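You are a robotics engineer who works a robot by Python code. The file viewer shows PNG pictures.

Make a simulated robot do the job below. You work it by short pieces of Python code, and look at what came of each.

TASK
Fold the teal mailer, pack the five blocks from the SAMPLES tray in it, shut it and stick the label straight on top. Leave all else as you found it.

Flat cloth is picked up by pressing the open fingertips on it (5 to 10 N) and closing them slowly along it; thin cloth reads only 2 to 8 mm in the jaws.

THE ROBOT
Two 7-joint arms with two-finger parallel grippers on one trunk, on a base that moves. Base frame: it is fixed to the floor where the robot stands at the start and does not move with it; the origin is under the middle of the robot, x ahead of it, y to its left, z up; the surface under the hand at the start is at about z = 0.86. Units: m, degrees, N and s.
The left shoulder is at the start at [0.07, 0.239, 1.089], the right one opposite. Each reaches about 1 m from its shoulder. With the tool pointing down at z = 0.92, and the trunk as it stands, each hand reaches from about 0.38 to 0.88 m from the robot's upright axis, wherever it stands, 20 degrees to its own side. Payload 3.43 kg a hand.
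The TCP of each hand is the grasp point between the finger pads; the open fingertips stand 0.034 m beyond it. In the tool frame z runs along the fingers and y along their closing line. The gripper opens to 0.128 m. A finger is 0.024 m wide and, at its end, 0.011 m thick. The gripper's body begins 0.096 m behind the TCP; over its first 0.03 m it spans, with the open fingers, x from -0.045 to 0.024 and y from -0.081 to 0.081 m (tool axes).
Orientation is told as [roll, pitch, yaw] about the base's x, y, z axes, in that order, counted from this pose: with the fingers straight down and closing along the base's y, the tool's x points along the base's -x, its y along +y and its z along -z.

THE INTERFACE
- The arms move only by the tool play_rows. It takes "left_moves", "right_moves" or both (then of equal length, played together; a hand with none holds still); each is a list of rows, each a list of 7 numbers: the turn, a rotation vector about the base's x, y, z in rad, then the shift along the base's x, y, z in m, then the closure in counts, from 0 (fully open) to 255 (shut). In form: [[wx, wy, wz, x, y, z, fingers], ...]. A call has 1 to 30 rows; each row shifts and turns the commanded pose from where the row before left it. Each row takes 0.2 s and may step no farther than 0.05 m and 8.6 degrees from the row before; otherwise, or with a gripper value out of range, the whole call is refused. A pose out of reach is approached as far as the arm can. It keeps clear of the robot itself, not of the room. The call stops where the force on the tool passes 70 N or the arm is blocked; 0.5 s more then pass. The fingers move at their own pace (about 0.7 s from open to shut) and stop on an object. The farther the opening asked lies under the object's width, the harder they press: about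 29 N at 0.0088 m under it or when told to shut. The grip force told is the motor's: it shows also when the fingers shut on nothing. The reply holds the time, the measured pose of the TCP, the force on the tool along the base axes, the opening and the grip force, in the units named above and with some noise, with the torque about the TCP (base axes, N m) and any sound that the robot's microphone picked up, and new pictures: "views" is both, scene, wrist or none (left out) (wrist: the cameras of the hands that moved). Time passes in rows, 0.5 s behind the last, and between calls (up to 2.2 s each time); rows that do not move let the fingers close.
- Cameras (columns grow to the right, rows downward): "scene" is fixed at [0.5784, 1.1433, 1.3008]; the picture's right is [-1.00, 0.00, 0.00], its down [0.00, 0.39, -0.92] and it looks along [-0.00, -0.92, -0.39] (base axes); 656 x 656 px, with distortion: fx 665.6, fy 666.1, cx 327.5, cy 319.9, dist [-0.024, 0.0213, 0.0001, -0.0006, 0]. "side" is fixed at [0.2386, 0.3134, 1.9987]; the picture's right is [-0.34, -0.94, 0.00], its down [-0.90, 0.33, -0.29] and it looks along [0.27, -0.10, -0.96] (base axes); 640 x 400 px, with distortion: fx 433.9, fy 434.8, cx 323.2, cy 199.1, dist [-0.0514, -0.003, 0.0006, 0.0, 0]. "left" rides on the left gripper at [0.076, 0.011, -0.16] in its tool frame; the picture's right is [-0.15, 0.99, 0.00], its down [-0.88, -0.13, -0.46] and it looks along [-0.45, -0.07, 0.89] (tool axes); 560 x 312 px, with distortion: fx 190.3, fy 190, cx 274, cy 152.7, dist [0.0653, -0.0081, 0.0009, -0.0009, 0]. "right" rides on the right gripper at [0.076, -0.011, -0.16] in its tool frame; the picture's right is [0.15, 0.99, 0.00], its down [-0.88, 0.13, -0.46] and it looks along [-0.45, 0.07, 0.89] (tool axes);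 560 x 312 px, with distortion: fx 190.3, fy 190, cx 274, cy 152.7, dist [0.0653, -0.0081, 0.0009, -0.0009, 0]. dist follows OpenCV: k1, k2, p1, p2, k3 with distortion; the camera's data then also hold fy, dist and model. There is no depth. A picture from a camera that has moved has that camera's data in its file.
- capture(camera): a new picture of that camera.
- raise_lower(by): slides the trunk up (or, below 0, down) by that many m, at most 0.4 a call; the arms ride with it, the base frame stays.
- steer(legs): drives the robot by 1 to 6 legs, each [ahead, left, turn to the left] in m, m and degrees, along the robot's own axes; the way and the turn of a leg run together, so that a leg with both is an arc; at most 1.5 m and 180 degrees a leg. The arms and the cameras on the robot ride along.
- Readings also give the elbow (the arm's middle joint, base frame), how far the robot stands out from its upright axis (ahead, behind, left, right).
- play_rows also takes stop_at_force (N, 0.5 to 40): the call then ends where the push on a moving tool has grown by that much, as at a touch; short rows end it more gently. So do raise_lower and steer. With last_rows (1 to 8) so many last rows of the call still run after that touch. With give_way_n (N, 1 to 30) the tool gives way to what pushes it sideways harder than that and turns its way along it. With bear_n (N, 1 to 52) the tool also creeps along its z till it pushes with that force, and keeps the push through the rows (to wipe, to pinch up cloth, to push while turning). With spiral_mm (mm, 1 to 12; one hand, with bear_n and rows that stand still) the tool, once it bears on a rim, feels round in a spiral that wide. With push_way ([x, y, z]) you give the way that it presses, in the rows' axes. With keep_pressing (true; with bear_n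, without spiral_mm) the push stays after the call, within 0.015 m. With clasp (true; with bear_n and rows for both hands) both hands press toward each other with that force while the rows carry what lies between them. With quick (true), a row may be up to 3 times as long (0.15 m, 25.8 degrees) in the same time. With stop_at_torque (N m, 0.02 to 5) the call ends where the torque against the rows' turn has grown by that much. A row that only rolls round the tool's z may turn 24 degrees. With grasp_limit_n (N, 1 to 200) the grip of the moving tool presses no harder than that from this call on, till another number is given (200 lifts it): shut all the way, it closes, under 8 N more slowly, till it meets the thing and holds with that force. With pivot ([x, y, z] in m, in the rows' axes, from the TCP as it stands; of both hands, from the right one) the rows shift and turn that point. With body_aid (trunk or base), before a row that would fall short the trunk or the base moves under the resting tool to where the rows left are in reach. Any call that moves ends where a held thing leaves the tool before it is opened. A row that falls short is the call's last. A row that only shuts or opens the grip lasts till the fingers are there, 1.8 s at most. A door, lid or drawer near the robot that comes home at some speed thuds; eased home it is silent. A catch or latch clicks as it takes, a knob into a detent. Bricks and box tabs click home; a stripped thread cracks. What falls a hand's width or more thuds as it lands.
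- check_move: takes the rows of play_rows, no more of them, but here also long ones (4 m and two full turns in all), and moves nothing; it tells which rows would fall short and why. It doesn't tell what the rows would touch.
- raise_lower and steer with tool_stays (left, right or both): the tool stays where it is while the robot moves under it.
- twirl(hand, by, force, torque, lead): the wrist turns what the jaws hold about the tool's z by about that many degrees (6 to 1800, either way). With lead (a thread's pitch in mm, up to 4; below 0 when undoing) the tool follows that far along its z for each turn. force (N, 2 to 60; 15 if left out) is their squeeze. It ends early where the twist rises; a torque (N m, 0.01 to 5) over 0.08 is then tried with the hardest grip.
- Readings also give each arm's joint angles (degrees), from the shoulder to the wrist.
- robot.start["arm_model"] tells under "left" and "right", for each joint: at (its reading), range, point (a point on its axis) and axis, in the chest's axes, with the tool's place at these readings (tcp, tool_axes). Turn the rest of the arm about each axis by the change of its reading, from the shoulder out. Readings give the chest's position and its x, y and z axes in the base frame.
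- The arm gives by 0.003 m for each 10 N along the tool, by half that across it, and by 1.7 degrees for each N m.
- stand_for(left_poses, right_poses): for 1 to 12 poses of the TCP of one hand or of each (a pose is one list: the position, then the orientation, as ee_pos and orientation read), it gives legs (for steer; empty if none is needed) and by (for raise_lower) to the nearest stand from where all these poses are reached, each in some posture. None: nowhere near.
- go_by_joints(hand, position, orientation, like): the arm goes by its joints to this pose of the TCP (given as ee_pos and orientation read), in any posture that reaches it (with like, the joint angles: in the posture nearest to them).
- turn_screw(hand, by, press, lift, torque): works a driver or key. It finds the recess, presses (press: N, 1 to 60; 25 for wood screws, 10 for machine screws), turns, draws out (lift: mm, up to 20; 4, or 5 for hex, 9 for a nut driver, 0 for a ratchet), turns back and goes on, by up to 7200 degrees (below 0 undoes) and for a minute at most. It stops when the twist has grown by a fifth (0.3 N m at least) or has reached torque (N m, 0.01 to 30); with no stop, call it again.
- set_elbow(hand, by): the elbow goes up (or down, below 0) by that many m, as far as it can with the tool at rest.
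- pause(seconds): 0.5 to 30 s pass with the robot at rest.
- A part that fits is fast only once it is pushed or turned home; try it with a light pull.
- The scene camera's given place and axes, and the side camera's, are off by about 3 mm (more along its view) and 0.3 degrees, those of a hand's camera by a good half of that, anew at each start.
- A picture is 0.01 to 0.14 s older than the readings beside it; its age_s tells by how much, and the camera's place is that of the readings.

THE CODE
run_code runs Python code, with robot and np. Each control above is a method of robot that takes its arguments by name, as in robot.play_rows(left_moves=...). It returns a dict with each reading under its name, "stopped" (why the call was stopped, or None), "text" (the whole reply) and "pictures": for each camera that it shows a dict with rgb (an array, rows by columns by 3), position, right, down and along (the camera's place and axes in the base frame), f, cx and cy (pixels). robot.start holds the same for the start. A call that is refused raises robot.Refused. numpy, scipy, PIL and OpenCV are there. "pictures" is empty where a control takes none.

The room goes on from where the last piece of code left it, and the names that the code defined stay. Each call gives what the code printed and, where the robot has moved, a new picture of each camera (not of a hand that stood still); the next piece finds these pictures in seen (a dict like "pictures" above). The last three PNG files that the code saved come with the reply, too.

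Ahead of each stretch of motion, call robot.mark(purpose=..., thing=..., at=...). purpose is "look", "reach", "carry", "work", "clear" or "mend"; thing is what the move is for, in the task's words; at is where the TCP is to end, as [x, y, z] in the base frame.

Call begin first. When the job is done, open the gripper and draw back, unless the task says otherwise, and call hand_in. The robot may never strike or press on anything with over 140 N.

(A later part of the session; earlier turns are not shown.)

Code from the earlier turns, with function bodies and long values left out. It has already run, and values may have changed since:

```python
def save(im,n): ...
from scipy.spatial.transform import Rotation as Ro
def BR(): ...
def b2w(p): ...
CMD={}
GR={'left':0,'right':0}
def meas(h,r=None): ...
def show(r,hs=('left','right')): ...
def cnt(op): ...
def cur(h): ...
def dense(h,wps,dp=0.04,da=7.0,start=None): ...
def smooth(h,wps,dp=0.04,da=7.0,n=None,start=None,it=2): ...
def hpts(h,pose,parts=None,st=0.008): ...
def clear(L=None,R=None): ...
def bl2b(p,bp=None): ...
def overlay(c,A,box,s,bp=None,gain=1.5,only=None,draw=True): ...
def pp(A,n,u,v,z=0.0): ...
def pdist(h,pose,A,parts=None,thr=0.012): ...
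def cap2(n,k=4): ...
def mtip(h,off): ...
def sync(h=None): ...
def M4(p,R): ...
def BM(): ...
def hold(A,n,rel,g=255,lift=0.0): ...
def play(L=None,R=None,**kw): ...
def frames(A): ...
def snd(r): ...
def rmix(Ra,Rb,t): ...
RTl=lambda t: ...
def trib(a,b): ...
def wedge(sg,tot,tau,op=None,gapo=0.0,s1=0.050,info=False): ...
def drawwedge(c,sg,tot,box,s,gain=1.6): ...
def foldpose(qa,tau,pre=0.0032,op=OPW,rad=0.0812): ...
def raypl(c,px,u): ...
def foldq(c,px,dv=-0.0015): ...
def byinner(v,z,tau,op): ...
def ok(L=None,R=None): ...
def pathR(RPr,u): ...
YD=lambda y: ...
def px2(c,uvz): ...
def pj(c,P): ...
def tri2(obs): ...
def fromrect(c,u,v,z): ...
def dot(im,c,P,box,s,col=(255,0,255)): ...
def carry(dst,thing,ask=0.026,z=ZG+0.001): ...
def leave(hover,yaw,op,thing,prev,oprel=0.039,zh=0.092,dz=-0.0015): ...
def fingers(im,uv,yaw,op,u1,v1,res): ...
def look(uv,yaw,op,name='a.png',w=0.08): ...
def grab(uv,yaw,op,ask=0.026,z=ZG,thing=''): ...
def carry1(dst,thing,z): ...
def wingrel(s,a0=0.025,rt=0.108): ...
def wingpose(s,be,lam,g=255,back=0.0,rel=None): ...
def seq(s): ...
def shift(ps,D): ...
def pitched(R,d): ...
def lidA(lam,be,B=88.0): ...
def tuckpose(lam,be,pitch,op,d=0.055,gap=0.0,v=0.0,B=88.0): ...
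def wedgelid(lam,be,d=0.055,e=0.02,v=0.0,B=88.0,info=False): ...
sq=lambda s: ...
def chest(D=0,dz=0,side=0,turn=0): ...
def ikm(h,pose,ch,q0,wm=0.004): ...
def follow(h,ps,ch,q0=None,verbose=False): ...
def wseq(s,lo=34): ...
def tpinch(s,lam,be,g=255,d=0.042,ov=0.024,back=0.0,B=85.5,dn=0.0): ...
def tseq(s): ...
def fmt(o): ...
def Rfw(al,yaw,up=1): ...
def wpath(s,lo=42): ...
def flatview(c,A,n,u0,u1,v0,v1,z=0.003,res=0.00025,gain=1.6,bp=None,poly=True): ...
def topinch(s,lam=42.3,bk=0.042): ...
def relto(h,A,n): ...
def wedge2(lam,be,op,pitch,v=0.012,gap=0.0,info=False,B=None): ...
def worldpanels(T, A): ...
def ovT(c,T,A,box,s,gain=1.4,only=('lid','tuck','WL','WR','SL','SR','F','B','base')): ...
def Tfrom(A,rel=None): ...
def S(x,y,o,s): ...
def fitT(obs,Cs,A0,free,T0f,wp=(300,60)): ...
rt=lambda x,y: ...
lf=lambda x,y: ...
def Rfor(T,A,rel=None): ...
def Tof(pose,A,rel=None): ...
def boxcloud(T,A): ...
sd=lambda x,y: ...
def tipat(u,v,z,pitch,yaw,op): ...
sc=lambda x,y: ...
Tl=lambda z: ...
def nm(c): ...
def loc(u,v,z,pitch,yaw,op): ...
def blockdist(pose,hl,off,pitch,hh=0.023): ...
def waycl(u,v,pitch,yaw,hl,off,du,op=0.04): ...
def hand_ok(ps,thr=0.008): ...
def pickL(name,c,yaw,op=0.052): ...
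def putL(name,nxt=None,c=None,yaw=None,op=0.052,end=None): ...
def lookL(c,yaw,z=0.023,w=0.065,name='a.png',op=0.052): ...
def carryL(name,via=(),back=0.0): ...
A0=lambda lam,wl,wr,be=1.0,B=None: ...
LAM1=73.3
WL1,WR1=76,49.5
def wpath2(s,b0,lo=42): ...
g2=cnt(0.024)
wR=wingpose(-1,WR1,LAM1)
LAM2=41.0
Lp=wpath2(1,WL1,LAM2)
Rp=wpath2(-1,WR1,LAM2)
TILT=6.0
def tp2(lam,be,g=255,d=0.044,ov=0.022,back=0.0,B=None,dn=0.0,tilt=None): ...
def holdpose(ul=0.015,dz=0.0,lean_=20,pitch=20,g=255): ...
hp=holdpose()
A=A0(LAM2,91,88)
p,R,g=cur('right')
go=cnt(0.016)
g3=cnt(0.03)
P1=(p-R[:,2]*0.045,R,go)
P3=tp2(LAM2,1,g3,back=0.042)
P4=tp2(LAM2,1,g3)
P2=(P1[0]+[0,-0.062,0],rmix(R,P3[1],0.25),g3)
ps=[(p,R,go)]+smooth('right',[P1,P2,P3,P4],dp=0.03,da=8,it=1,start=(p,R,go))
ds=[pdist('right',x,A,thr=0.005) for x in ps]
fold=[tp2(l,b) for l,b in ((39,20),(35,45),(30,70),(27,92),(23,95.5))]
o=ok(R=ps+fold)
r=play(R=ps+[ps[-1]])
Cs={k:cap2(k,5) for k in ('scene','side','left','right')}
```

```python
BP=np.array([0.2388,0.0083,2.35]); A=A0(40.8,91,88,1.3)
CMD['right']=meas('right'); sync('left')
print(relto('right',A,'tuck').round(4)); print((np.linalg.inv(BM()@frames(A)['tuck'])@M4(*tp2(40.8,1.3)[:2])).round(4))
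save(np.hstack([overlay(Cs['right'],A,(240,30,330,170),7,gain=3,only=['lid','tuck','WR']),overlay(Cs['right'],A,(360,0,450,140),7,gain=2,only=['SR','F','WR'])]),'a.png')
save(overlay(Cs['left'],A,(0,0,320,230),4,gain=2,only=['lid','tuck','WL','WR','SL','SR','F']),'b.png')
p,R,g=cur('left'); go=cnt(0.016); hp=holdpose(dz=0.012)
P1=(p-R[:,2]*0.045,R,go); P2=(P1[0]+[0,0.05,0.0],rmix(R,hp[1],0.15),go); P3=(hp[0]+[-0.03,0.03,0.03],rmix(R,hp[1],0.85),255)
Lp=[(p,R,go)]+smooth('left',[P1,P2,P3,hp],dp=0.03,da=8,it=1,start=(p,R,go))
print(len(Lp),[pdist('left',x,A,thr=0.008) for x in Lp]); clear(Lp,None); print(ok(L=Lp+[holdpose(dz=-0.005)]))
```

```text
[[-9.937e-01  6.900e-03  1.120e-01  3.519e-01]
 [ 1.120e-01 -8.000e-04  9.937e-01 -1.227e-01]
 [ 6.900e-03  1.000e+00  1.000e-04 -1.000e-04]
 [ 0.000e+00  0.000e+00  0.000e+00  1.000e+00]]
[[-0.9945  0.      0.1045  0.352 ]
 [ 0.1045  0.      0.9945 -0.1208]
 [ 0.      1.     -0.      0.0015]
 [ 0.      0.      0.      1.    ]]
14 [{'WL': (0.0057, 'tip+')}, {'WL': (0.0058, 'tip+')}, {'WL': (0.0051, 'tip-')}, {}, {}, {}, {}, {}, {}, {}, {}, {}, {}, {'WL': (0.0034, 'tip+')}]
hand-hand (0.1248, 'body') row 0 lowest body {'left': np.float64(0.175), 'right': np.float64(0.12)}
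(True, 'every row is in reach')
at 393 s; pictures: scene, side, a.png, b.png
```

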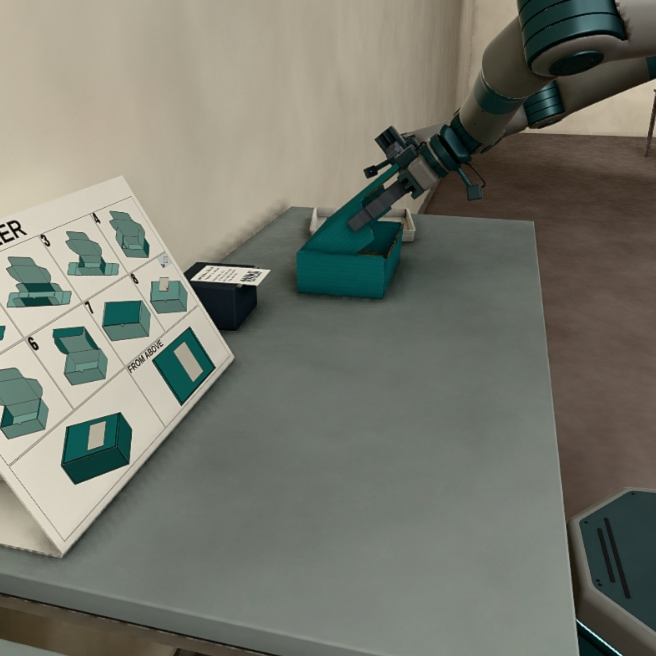

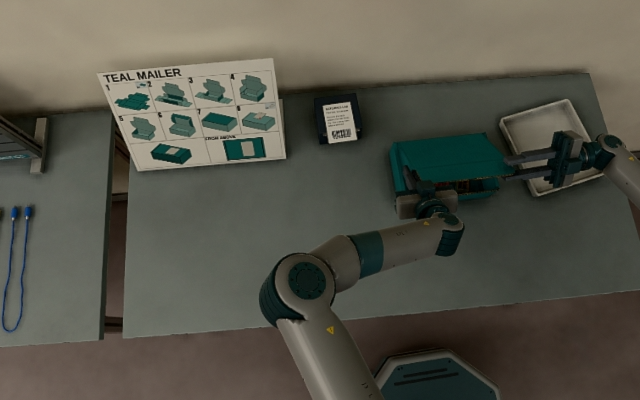

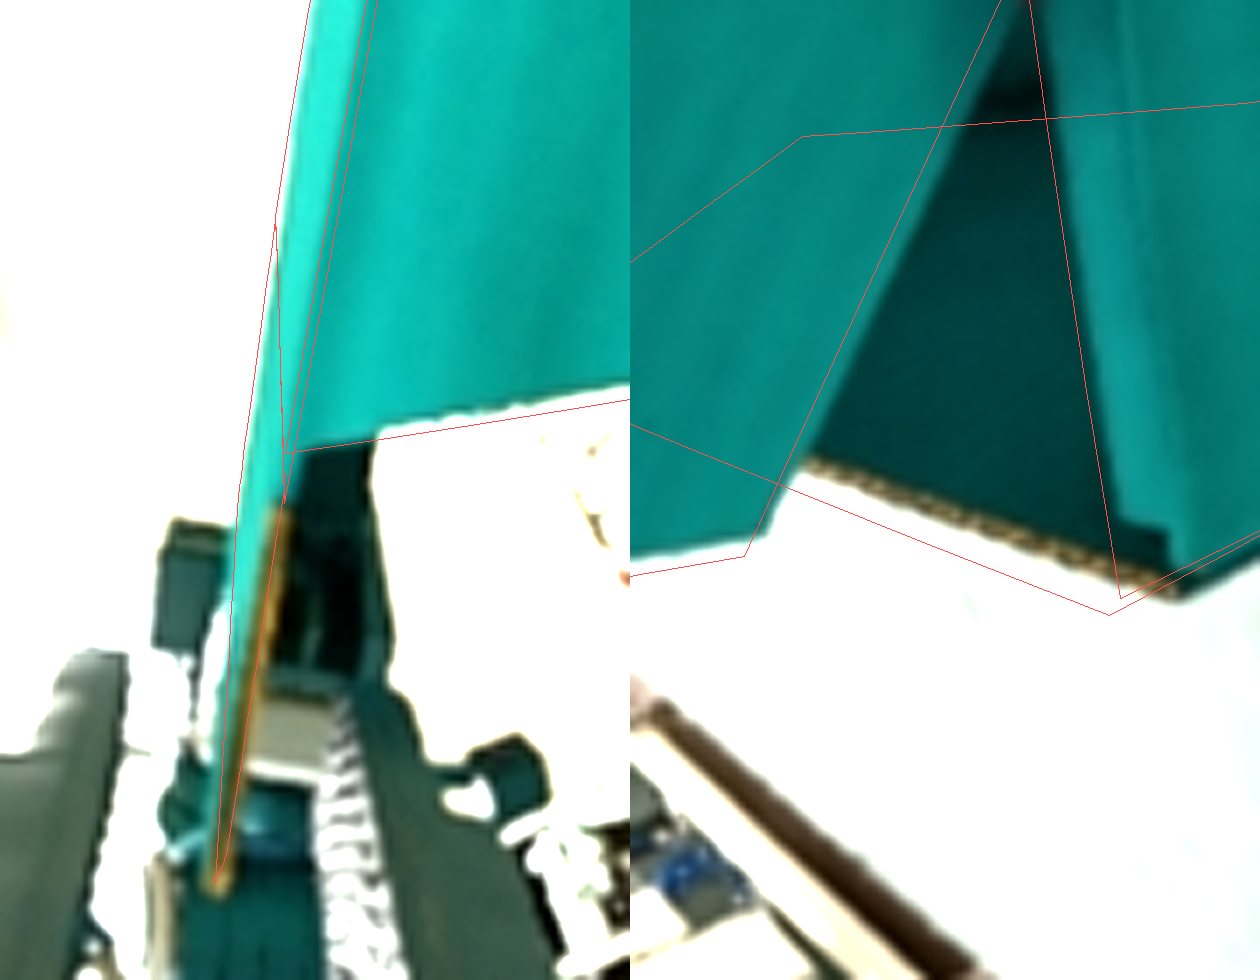

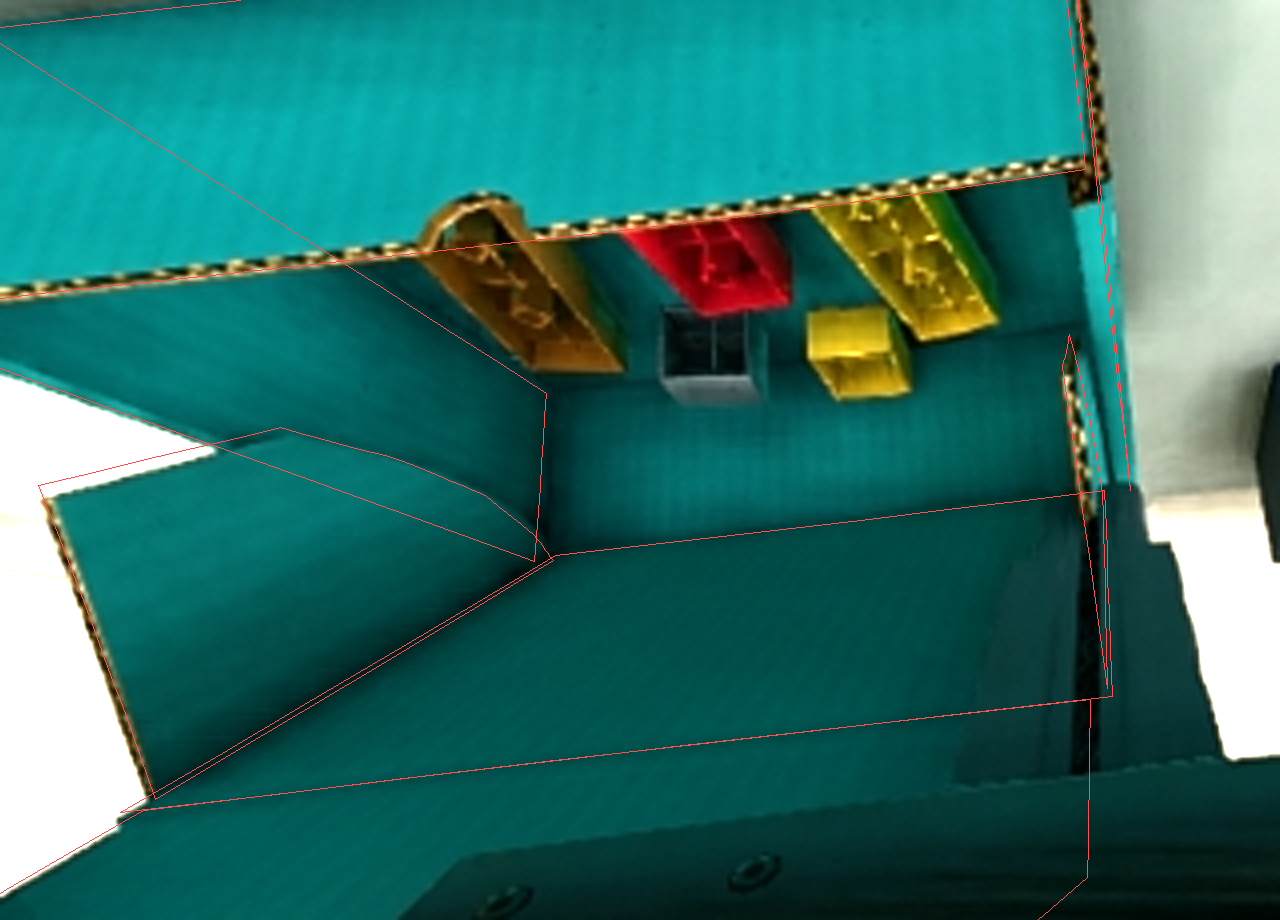

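```python
wT=tp2(40.8,1.3,g=GR['right'])
robot.mark(purpose='reach',thing="the lid's tuck flap",at=[float(x) for x in b2w(wT[0])])
r=play(R=[(wT[0],wT[1],cnt(0.014)),(wT[0],wT[1],255)],grasp_limit_n=29)
assert not r['stopped'] and r['right_opening']<0.006
robot.mark(purpose='reach',thing="the mailer's left side wall, to hold it down",at=[float(x) for x in b2w(holdpose()[0])])
r=play(L=Lp+[Lp[-1]]); snd(r); show(r,['right'])
Cs={k:cap2(k,4) for k in ('scene','side','left','right')}
save(np.vstack([overlay(Cs[k],A,(0,0,560,312),2,gain=1.5,only=['lid','tuck','WL','WR','SL','SR','F']) for k in ('left','right')]),'a.png')
save(overlay(Cs['scene'],A,(280,130,440,310),6,only=['lid','tuck','WL','SL','SR','F']),'b.png')
```

```text
t 394.0 stopped: None
  right p [ 0.1736 -0.1151  0.2071] z [-0.117  0.991  0.068] y [-0.642 -0.023 -0.766] dmm [-0.5  0.2  0.4] F [-0.6 -1.5  1.1] M [ 0.14 -0.01  0.11] op 0.0019 gf 28.5 q [ 59  32 -73  50 -12  77  21]
   ["right joints allow a turn about the tool's z of: [170.0, -210.0]"]
t 398.7 stopped: None
  left p [0.2459 0.1509 0.1243] z [ 0.334 -0.33  -0.883] y [0.939 0.033 0.343] dmm [-1.7  0.1 -1.3] F [ 1.3 -0.5 -0.8] M [ 0.02 -0.02  0.03] op 0.0 gf 1.4 q [  92   23 -122   69  109  -34  -57]
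   ["left joints allow a turn about the tool's z of: [110.0, -250.0]"]
t 398.7 stopped: None
  right p [ 0.1746 -0.1143  0.2075] z [-0.117  0.991  0.067] y [-0.641 -0.023 -0.768] dmm [0.5 1.  0.8] F [0.9 0.8 1.5] M [ 0.09 -0.06  0.01] op 0.0019 gf 29.2 q [ 60  33 -75  51 -10  76  21]
   ["left joints allow a turn about the tool's z of: [110.0, -250.0]"]
at 399 s; pictures: scene, right, left, side, a.png, b.png
```

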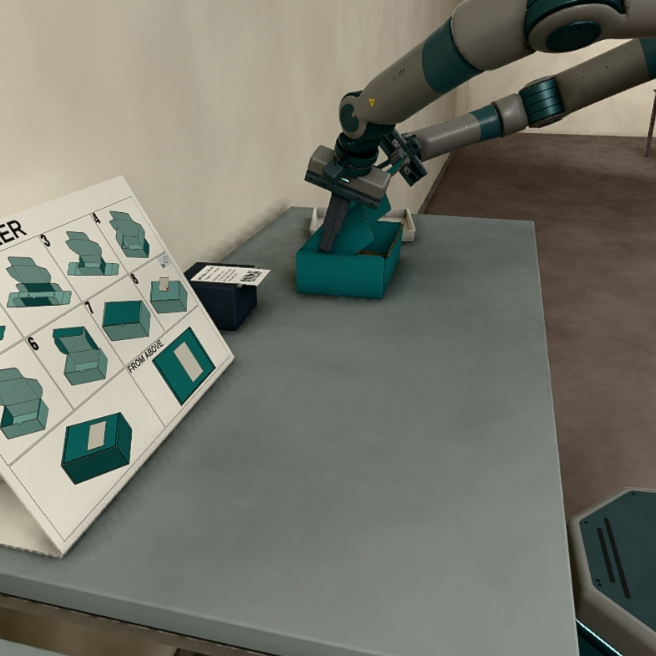

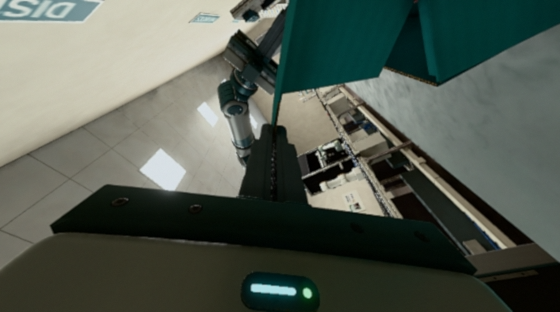

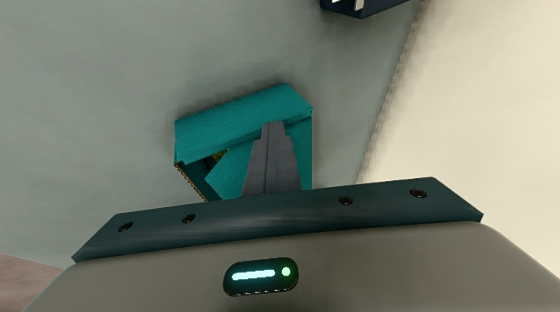

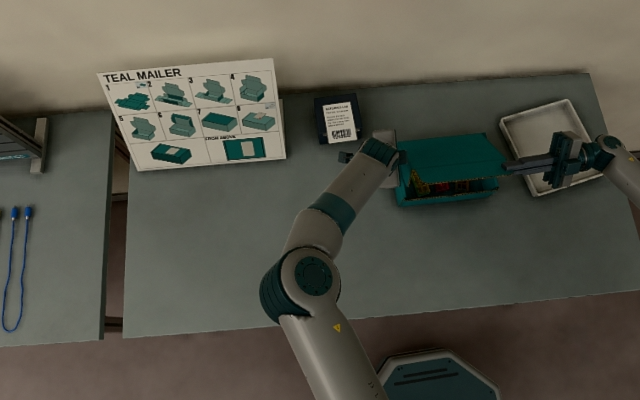

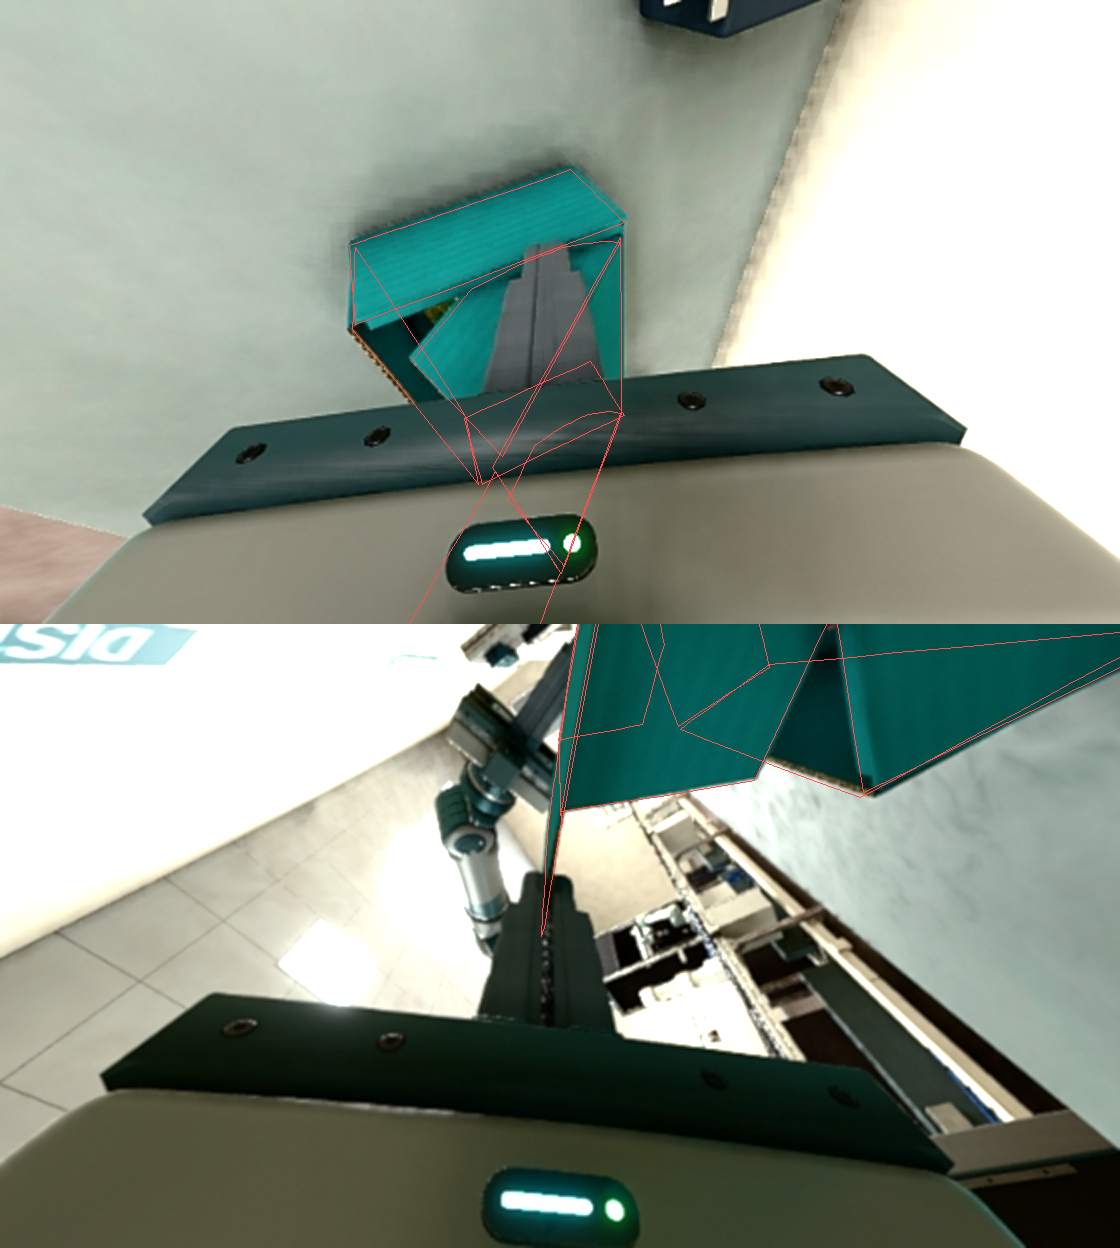

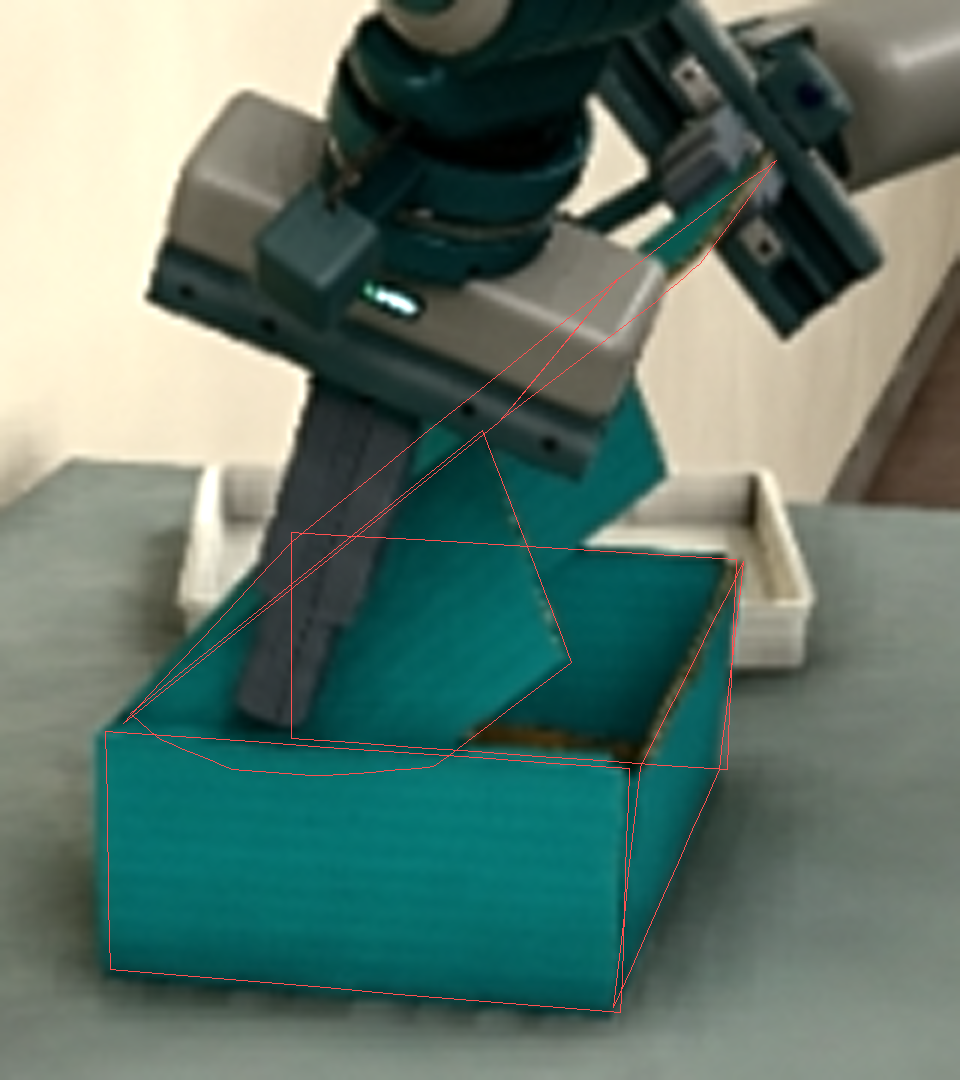

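```python
CMD['left']=meas('left'); p,R,g=cur('left')
robot.mark(purpose='work',thing="hold the mailer down by its side wall",at=[float(x) for x in b2w(holdpose()[0])])
r=play(L=dense('left',[(p+[0.001,0.0005,-0.016],R,255)],dp=0.004),stop_at_force=4)
print('contact z of near edge',mtip('left',[0,-0.011,0.034]).round(4))
assert r['stopped']
r=play(L=[cur('left')]*4,bear_n=20,push_way=[0,0,-1],keep_pressing=True)
print(mtip('left',[0,-0.011,0.034]).round(4)); show(r,['right'])
Cs={k:cap2(k,3) for k in ('scene','left')}
save(overlay(Cs['left'],A,(150,60,340,210),5,gain=1.5,only=['lid','tuck','WL','SL','F']),'a.png')
```

```text
t 400.0 stopped: None
  left p [0.2481 0.1504 0.1124] z [ 0.335 -0.331 -0.882] y [0.938 0.034 0.344] dmm [ 1.2 -1.   4.1] F [-0.9 -0.2  2.7] M [-0.05  0.04  0.  ] op 0.0 gf 0.6 q [  91   23 -121   68  109  -34  -58]
   ["left joints allow a turn about the tool's z of: [110.0, -250.0]"]
contact z of near edge [0.2492 0.1387 0.0786]
Traceback (most recent call last):
  File "code185", line 6, in <module>
    assert r['stopped']
           ~^^^^^^^^^^^
AssertionError
at 400 s; pictures: scene, left, side
```

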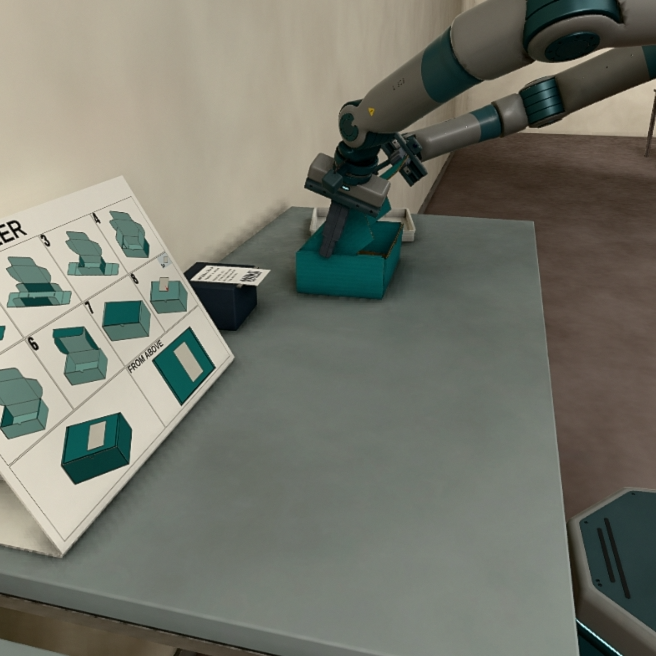

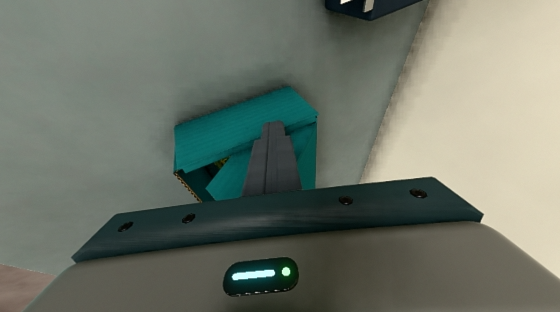

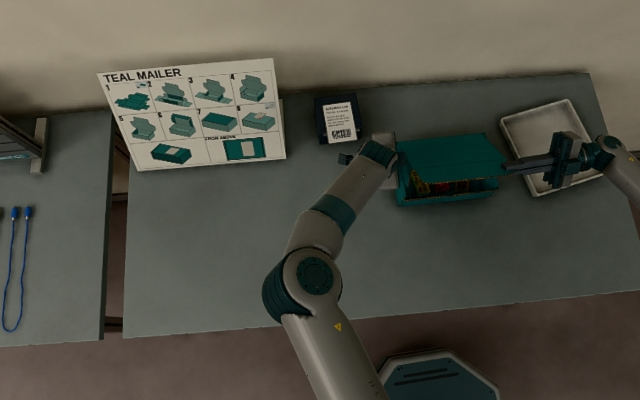

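```python
r=play(L=[cur('left')]*4,bear_n=20,push_way=[0,0,-1],keep_pressing=True)
print(mtip('left',[0,-0.011,0.034]).round(4)); show(r,['right'])
Cs={k:cap2(k,3) for k in ('scene','left')}
save(overlay(Cs['left'],A,(150,60,340,210),5,gain=1.5,only=['lid','tuck','WL','SL','F']),'a.png')
```

```text
t 401.1 stopped: None
  left p [0.2486 0.1491 0.1104] z [ 0.339 -0.341 -0.877] y [0.937 0.038 0.347] dmm [ 1.7 -2.3  2.1] F [-4.1  0.1 19.2] M [-0.3   0.08 -0.05] op 0.0 gf 1.0 q [  90   23 -120   67  109  -34  -59]
   ["left joints allow a turn about the tool's z of: [110.0, -250.0]"]
[0.2498 0.1371 0.0768]
t 401.1 stopped: None
  right p [ 0.1736 -0.1131  0.208 ] z [-0.114  0.991  0.066] y [-0.64  -0.023 -0.768] dmm [-0.5  2.2  1.3] F [ 1.   1.4 -1. ] M [0.15 0.01 0.04] op 0.0019 gf 28.7 q [ 60  32 -75  51 -10  76  21]
   ["left joints allow a turn about the tool's z of: [110.0, -250.0]"]
at 401 s; pictures: scene, side, a.png
```

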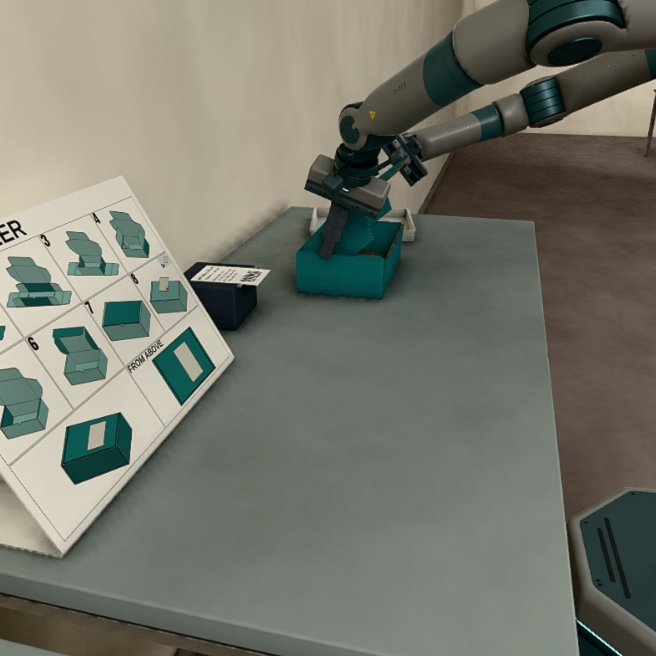

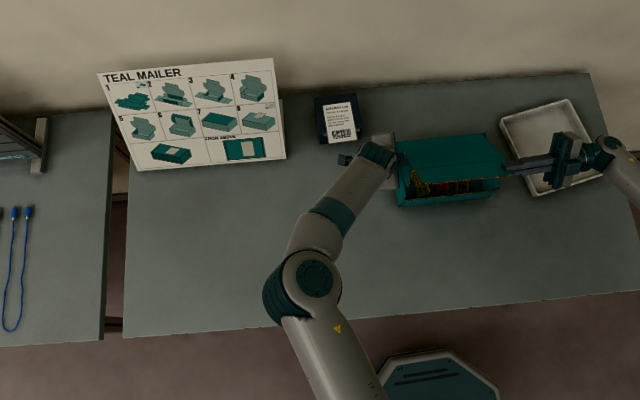

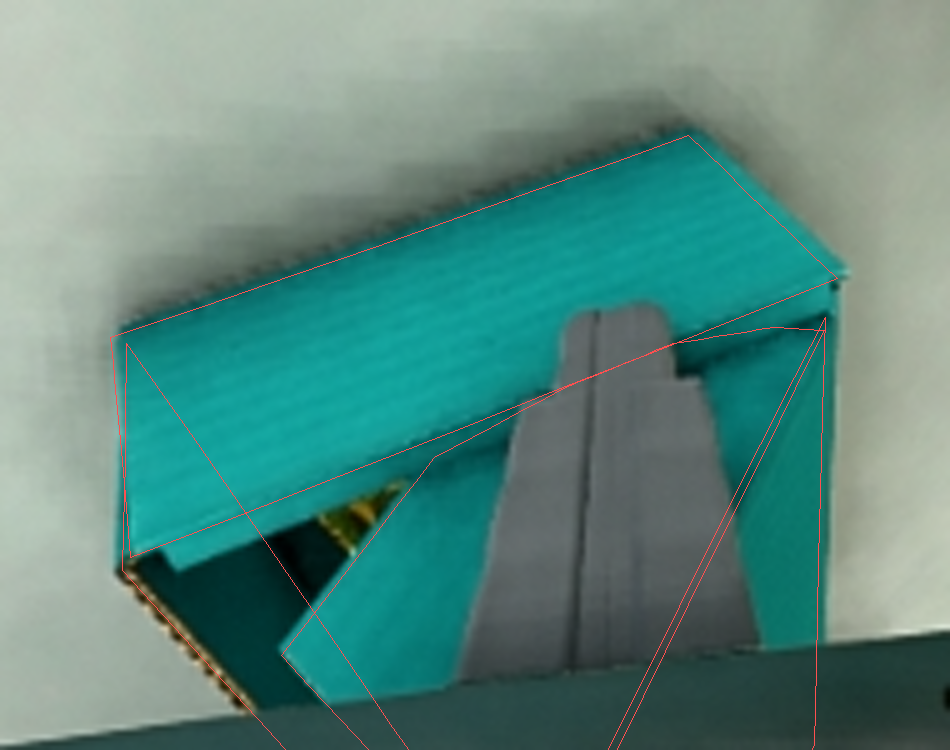

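```python
def tpath(a,b,n): return [tp2(l,be,B=Bq) for l,be,Bq in np.linspace(a,b,n+1)[1:]]
Rp=tpath((40.8,1.3,90),(38.5,32,89),6)
robot.mark(purpose='work',thing="fold the lid's tuck flap down",at=[float(x) for x in b2w(tp2(27,92,B=86.5)[0])])
r=play(R=Rp); snd(r); show(r,['left'])
Cs={k:cap2(k,4) for k in ('scene','left','right')}
A=A0(38.5,88,88,32,89)
save(np.vstack([overlay(Cs[k],A,(0,0,560,312),2,gain=1.5,only=['lid','tuck','WL','WR','SL','SR','F']) for k in ('left','right')]),'a.png')
save(overlay(Cs['scene'],A,(280,130,440,310),6,only=['lid','tuck','WL','SL','SR','F']),'b.png')
```

```text
t 402.9 stopped: None
  right p [ 0.161  -0.1157  0.1796] z [-0.141  0.99   0.016] y [-0.125 -0.002 -0.992] dmm [-0.7  0.1  0.3] F [-3.3  0.8  1.8] M [ 0.07  0.24 -0.01] op 0.0019 gf 29.3 q [ 56  32 -69  50 -19  78 -10]
   ["right joints allow a turn about the tool's z of: [200.0, -170.0]"]
t 402.9 stopped: None
  left p [0.2487 0.149  0.1104] z [ 0.339 -0.342 -0.876] y [0.937 0.04  0.347] dmm [-1.4  0.9  5.3] F [-3.1 -0.6 19. ] M [-0.32  0.03 -0.03] op 0.0 gf 1.1 q [  90   23 -120   67  109  -34  -59]
   ["right joints allow a turn about the tool's z of: [200.0, -170.0]"]
at 403 s; pictures: scene, right, side, a.png, b.png
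```

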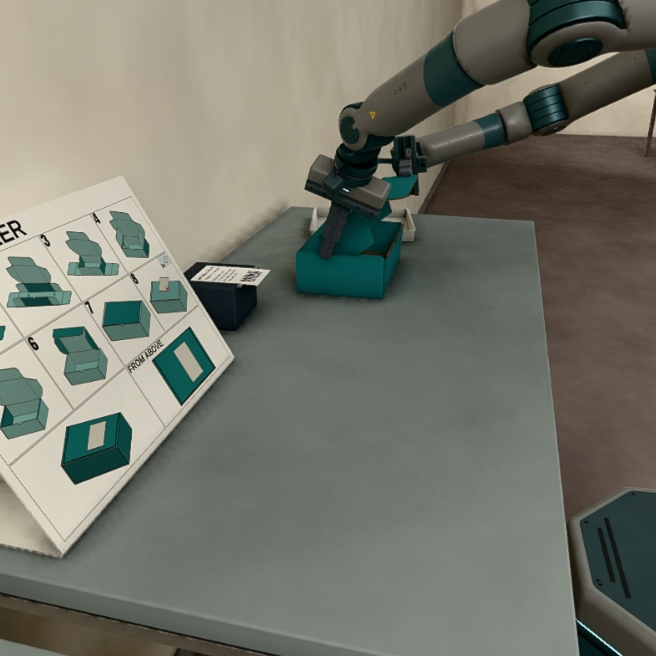

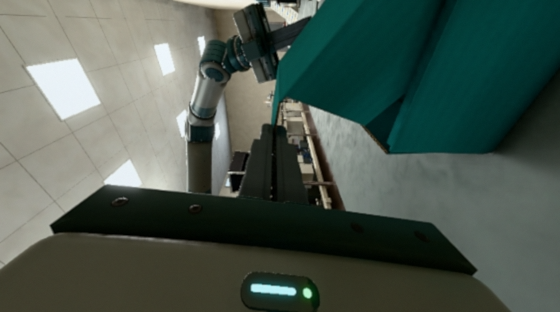

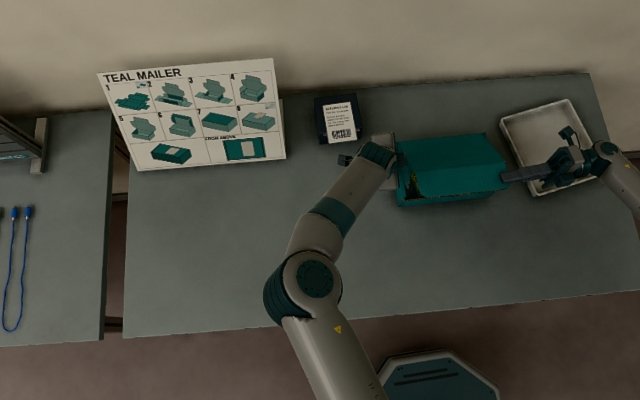

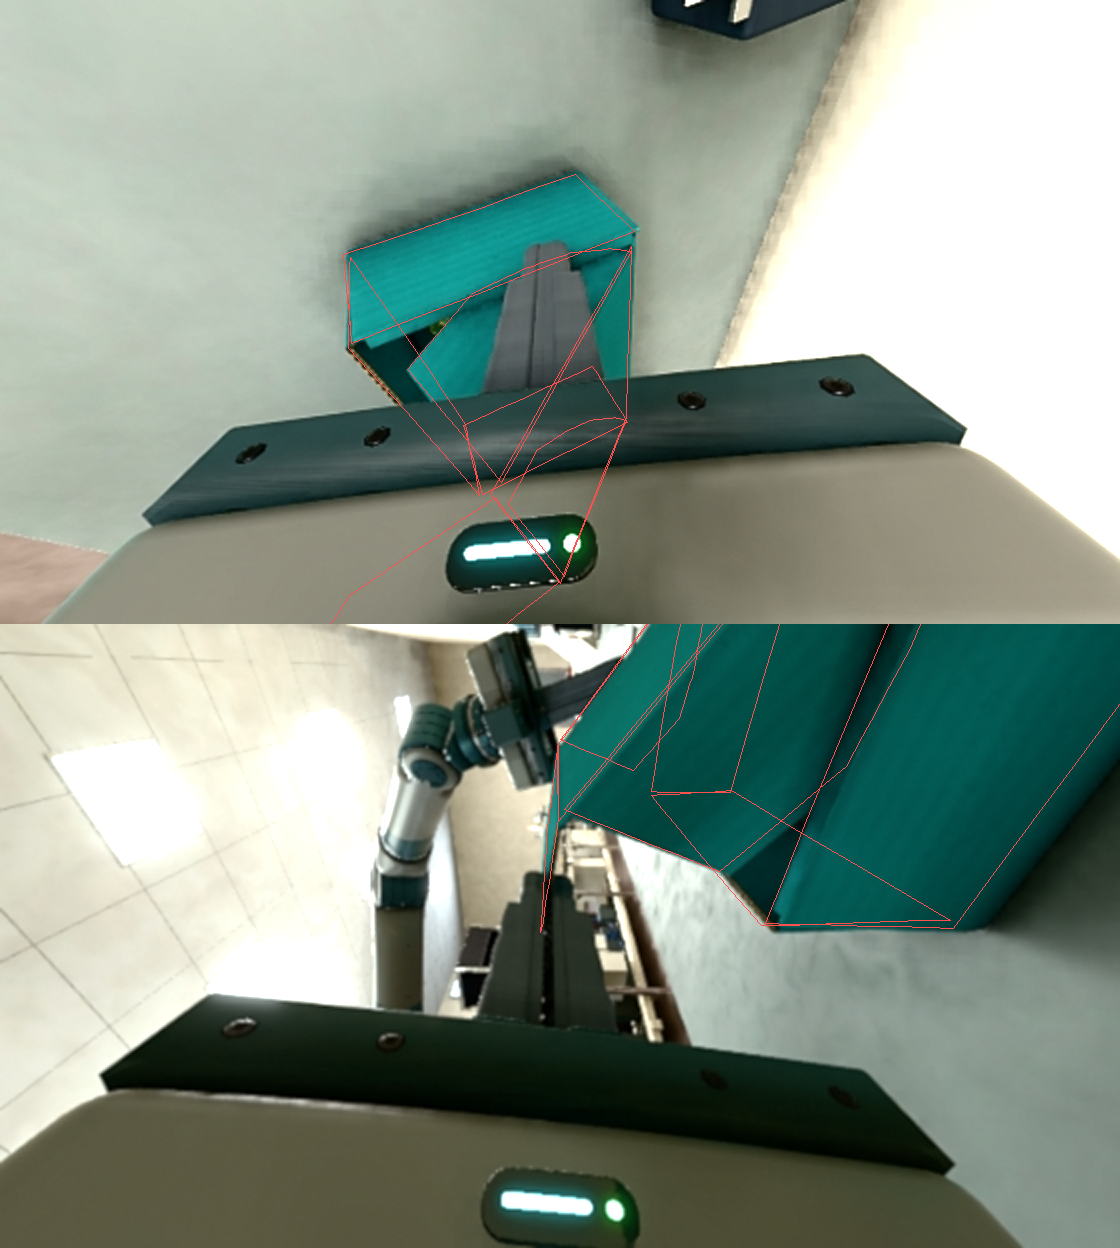

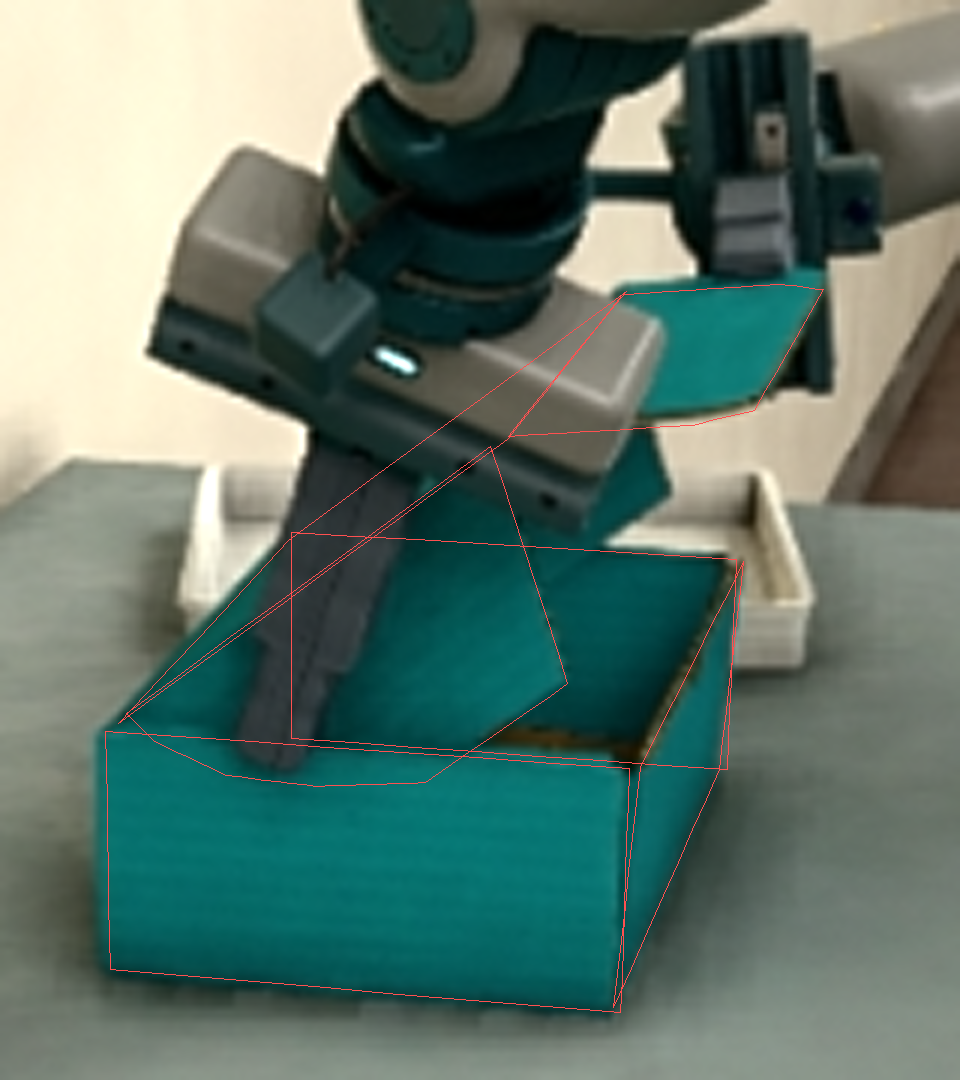

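```python
Rp=tpath((38.5,32,89),(30,88,88),10)
r=play(R=Rp+[Rp[-1]]*2); snd(r); show(r,['left']); print(np.array(r.get('right_mean force',[0,0,0]))@BR())
Cs={k:cap2(k,5) for k in ('scene','side','left','right')}
A=A0(30,88,88,88,88)
save(np.vstack([overlay(Cs[k],A,(0,0,560,312),2,gain=1.5,only=['lid','tuck','WL','WR','SL','SR','F']) for k in ('left','right')]),'a.png')
save(overlay(Cs['scene'],A,(280,170,430,310),7,only=['lid','tuck','WL','SL','SR','F']),'b.png')
save(np.hstack([overlay(Cs['left'],A,(150,110,260,215),7,gain=1.6,draw=False),overlay(Cs['left'],A,(150,110,260,215),7,gain=1.6,only=['tuck','WL','SL','F'])]),'c.png')
```

```text
t 405.4 stopped: None
  right p [ 0.1701 -0.1155  0.1195] z [-0.1    0.991 -0.083] y [ 0.846  0.041 -0.531] dmm [ 0.1 -0.   0.9] F [-2.2  0.2  2.1] M [0.07 0.03 0.25] op 0.0019 gf 28.9 q [ 52  27 -60  42 -32  80 -75]
   ["right joints allow a turn about the tool's z of: [270.0, -100.0]"]
t 405.4 stopped: None
  left p [0.2489 0.149  0.1102] z [ 0.341 -0.342 -0.876] y [0.936 0.04  0.349] dmm [-1.2  0.8  5.1] F [-2.8 -0.2 19.9] M [-0.31  0.08 -0.05] op 0.0 gf 1.5 q [  89   23 -120   67  109  -34  -59]
   ["right joints allow a turn about the tool's z of: [270.0, -100.0]"]
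[-2.56840819  0.32875427  2.43      ]
at 405 s; pictures: scene, right, side, a.png, b.png, c.png
```

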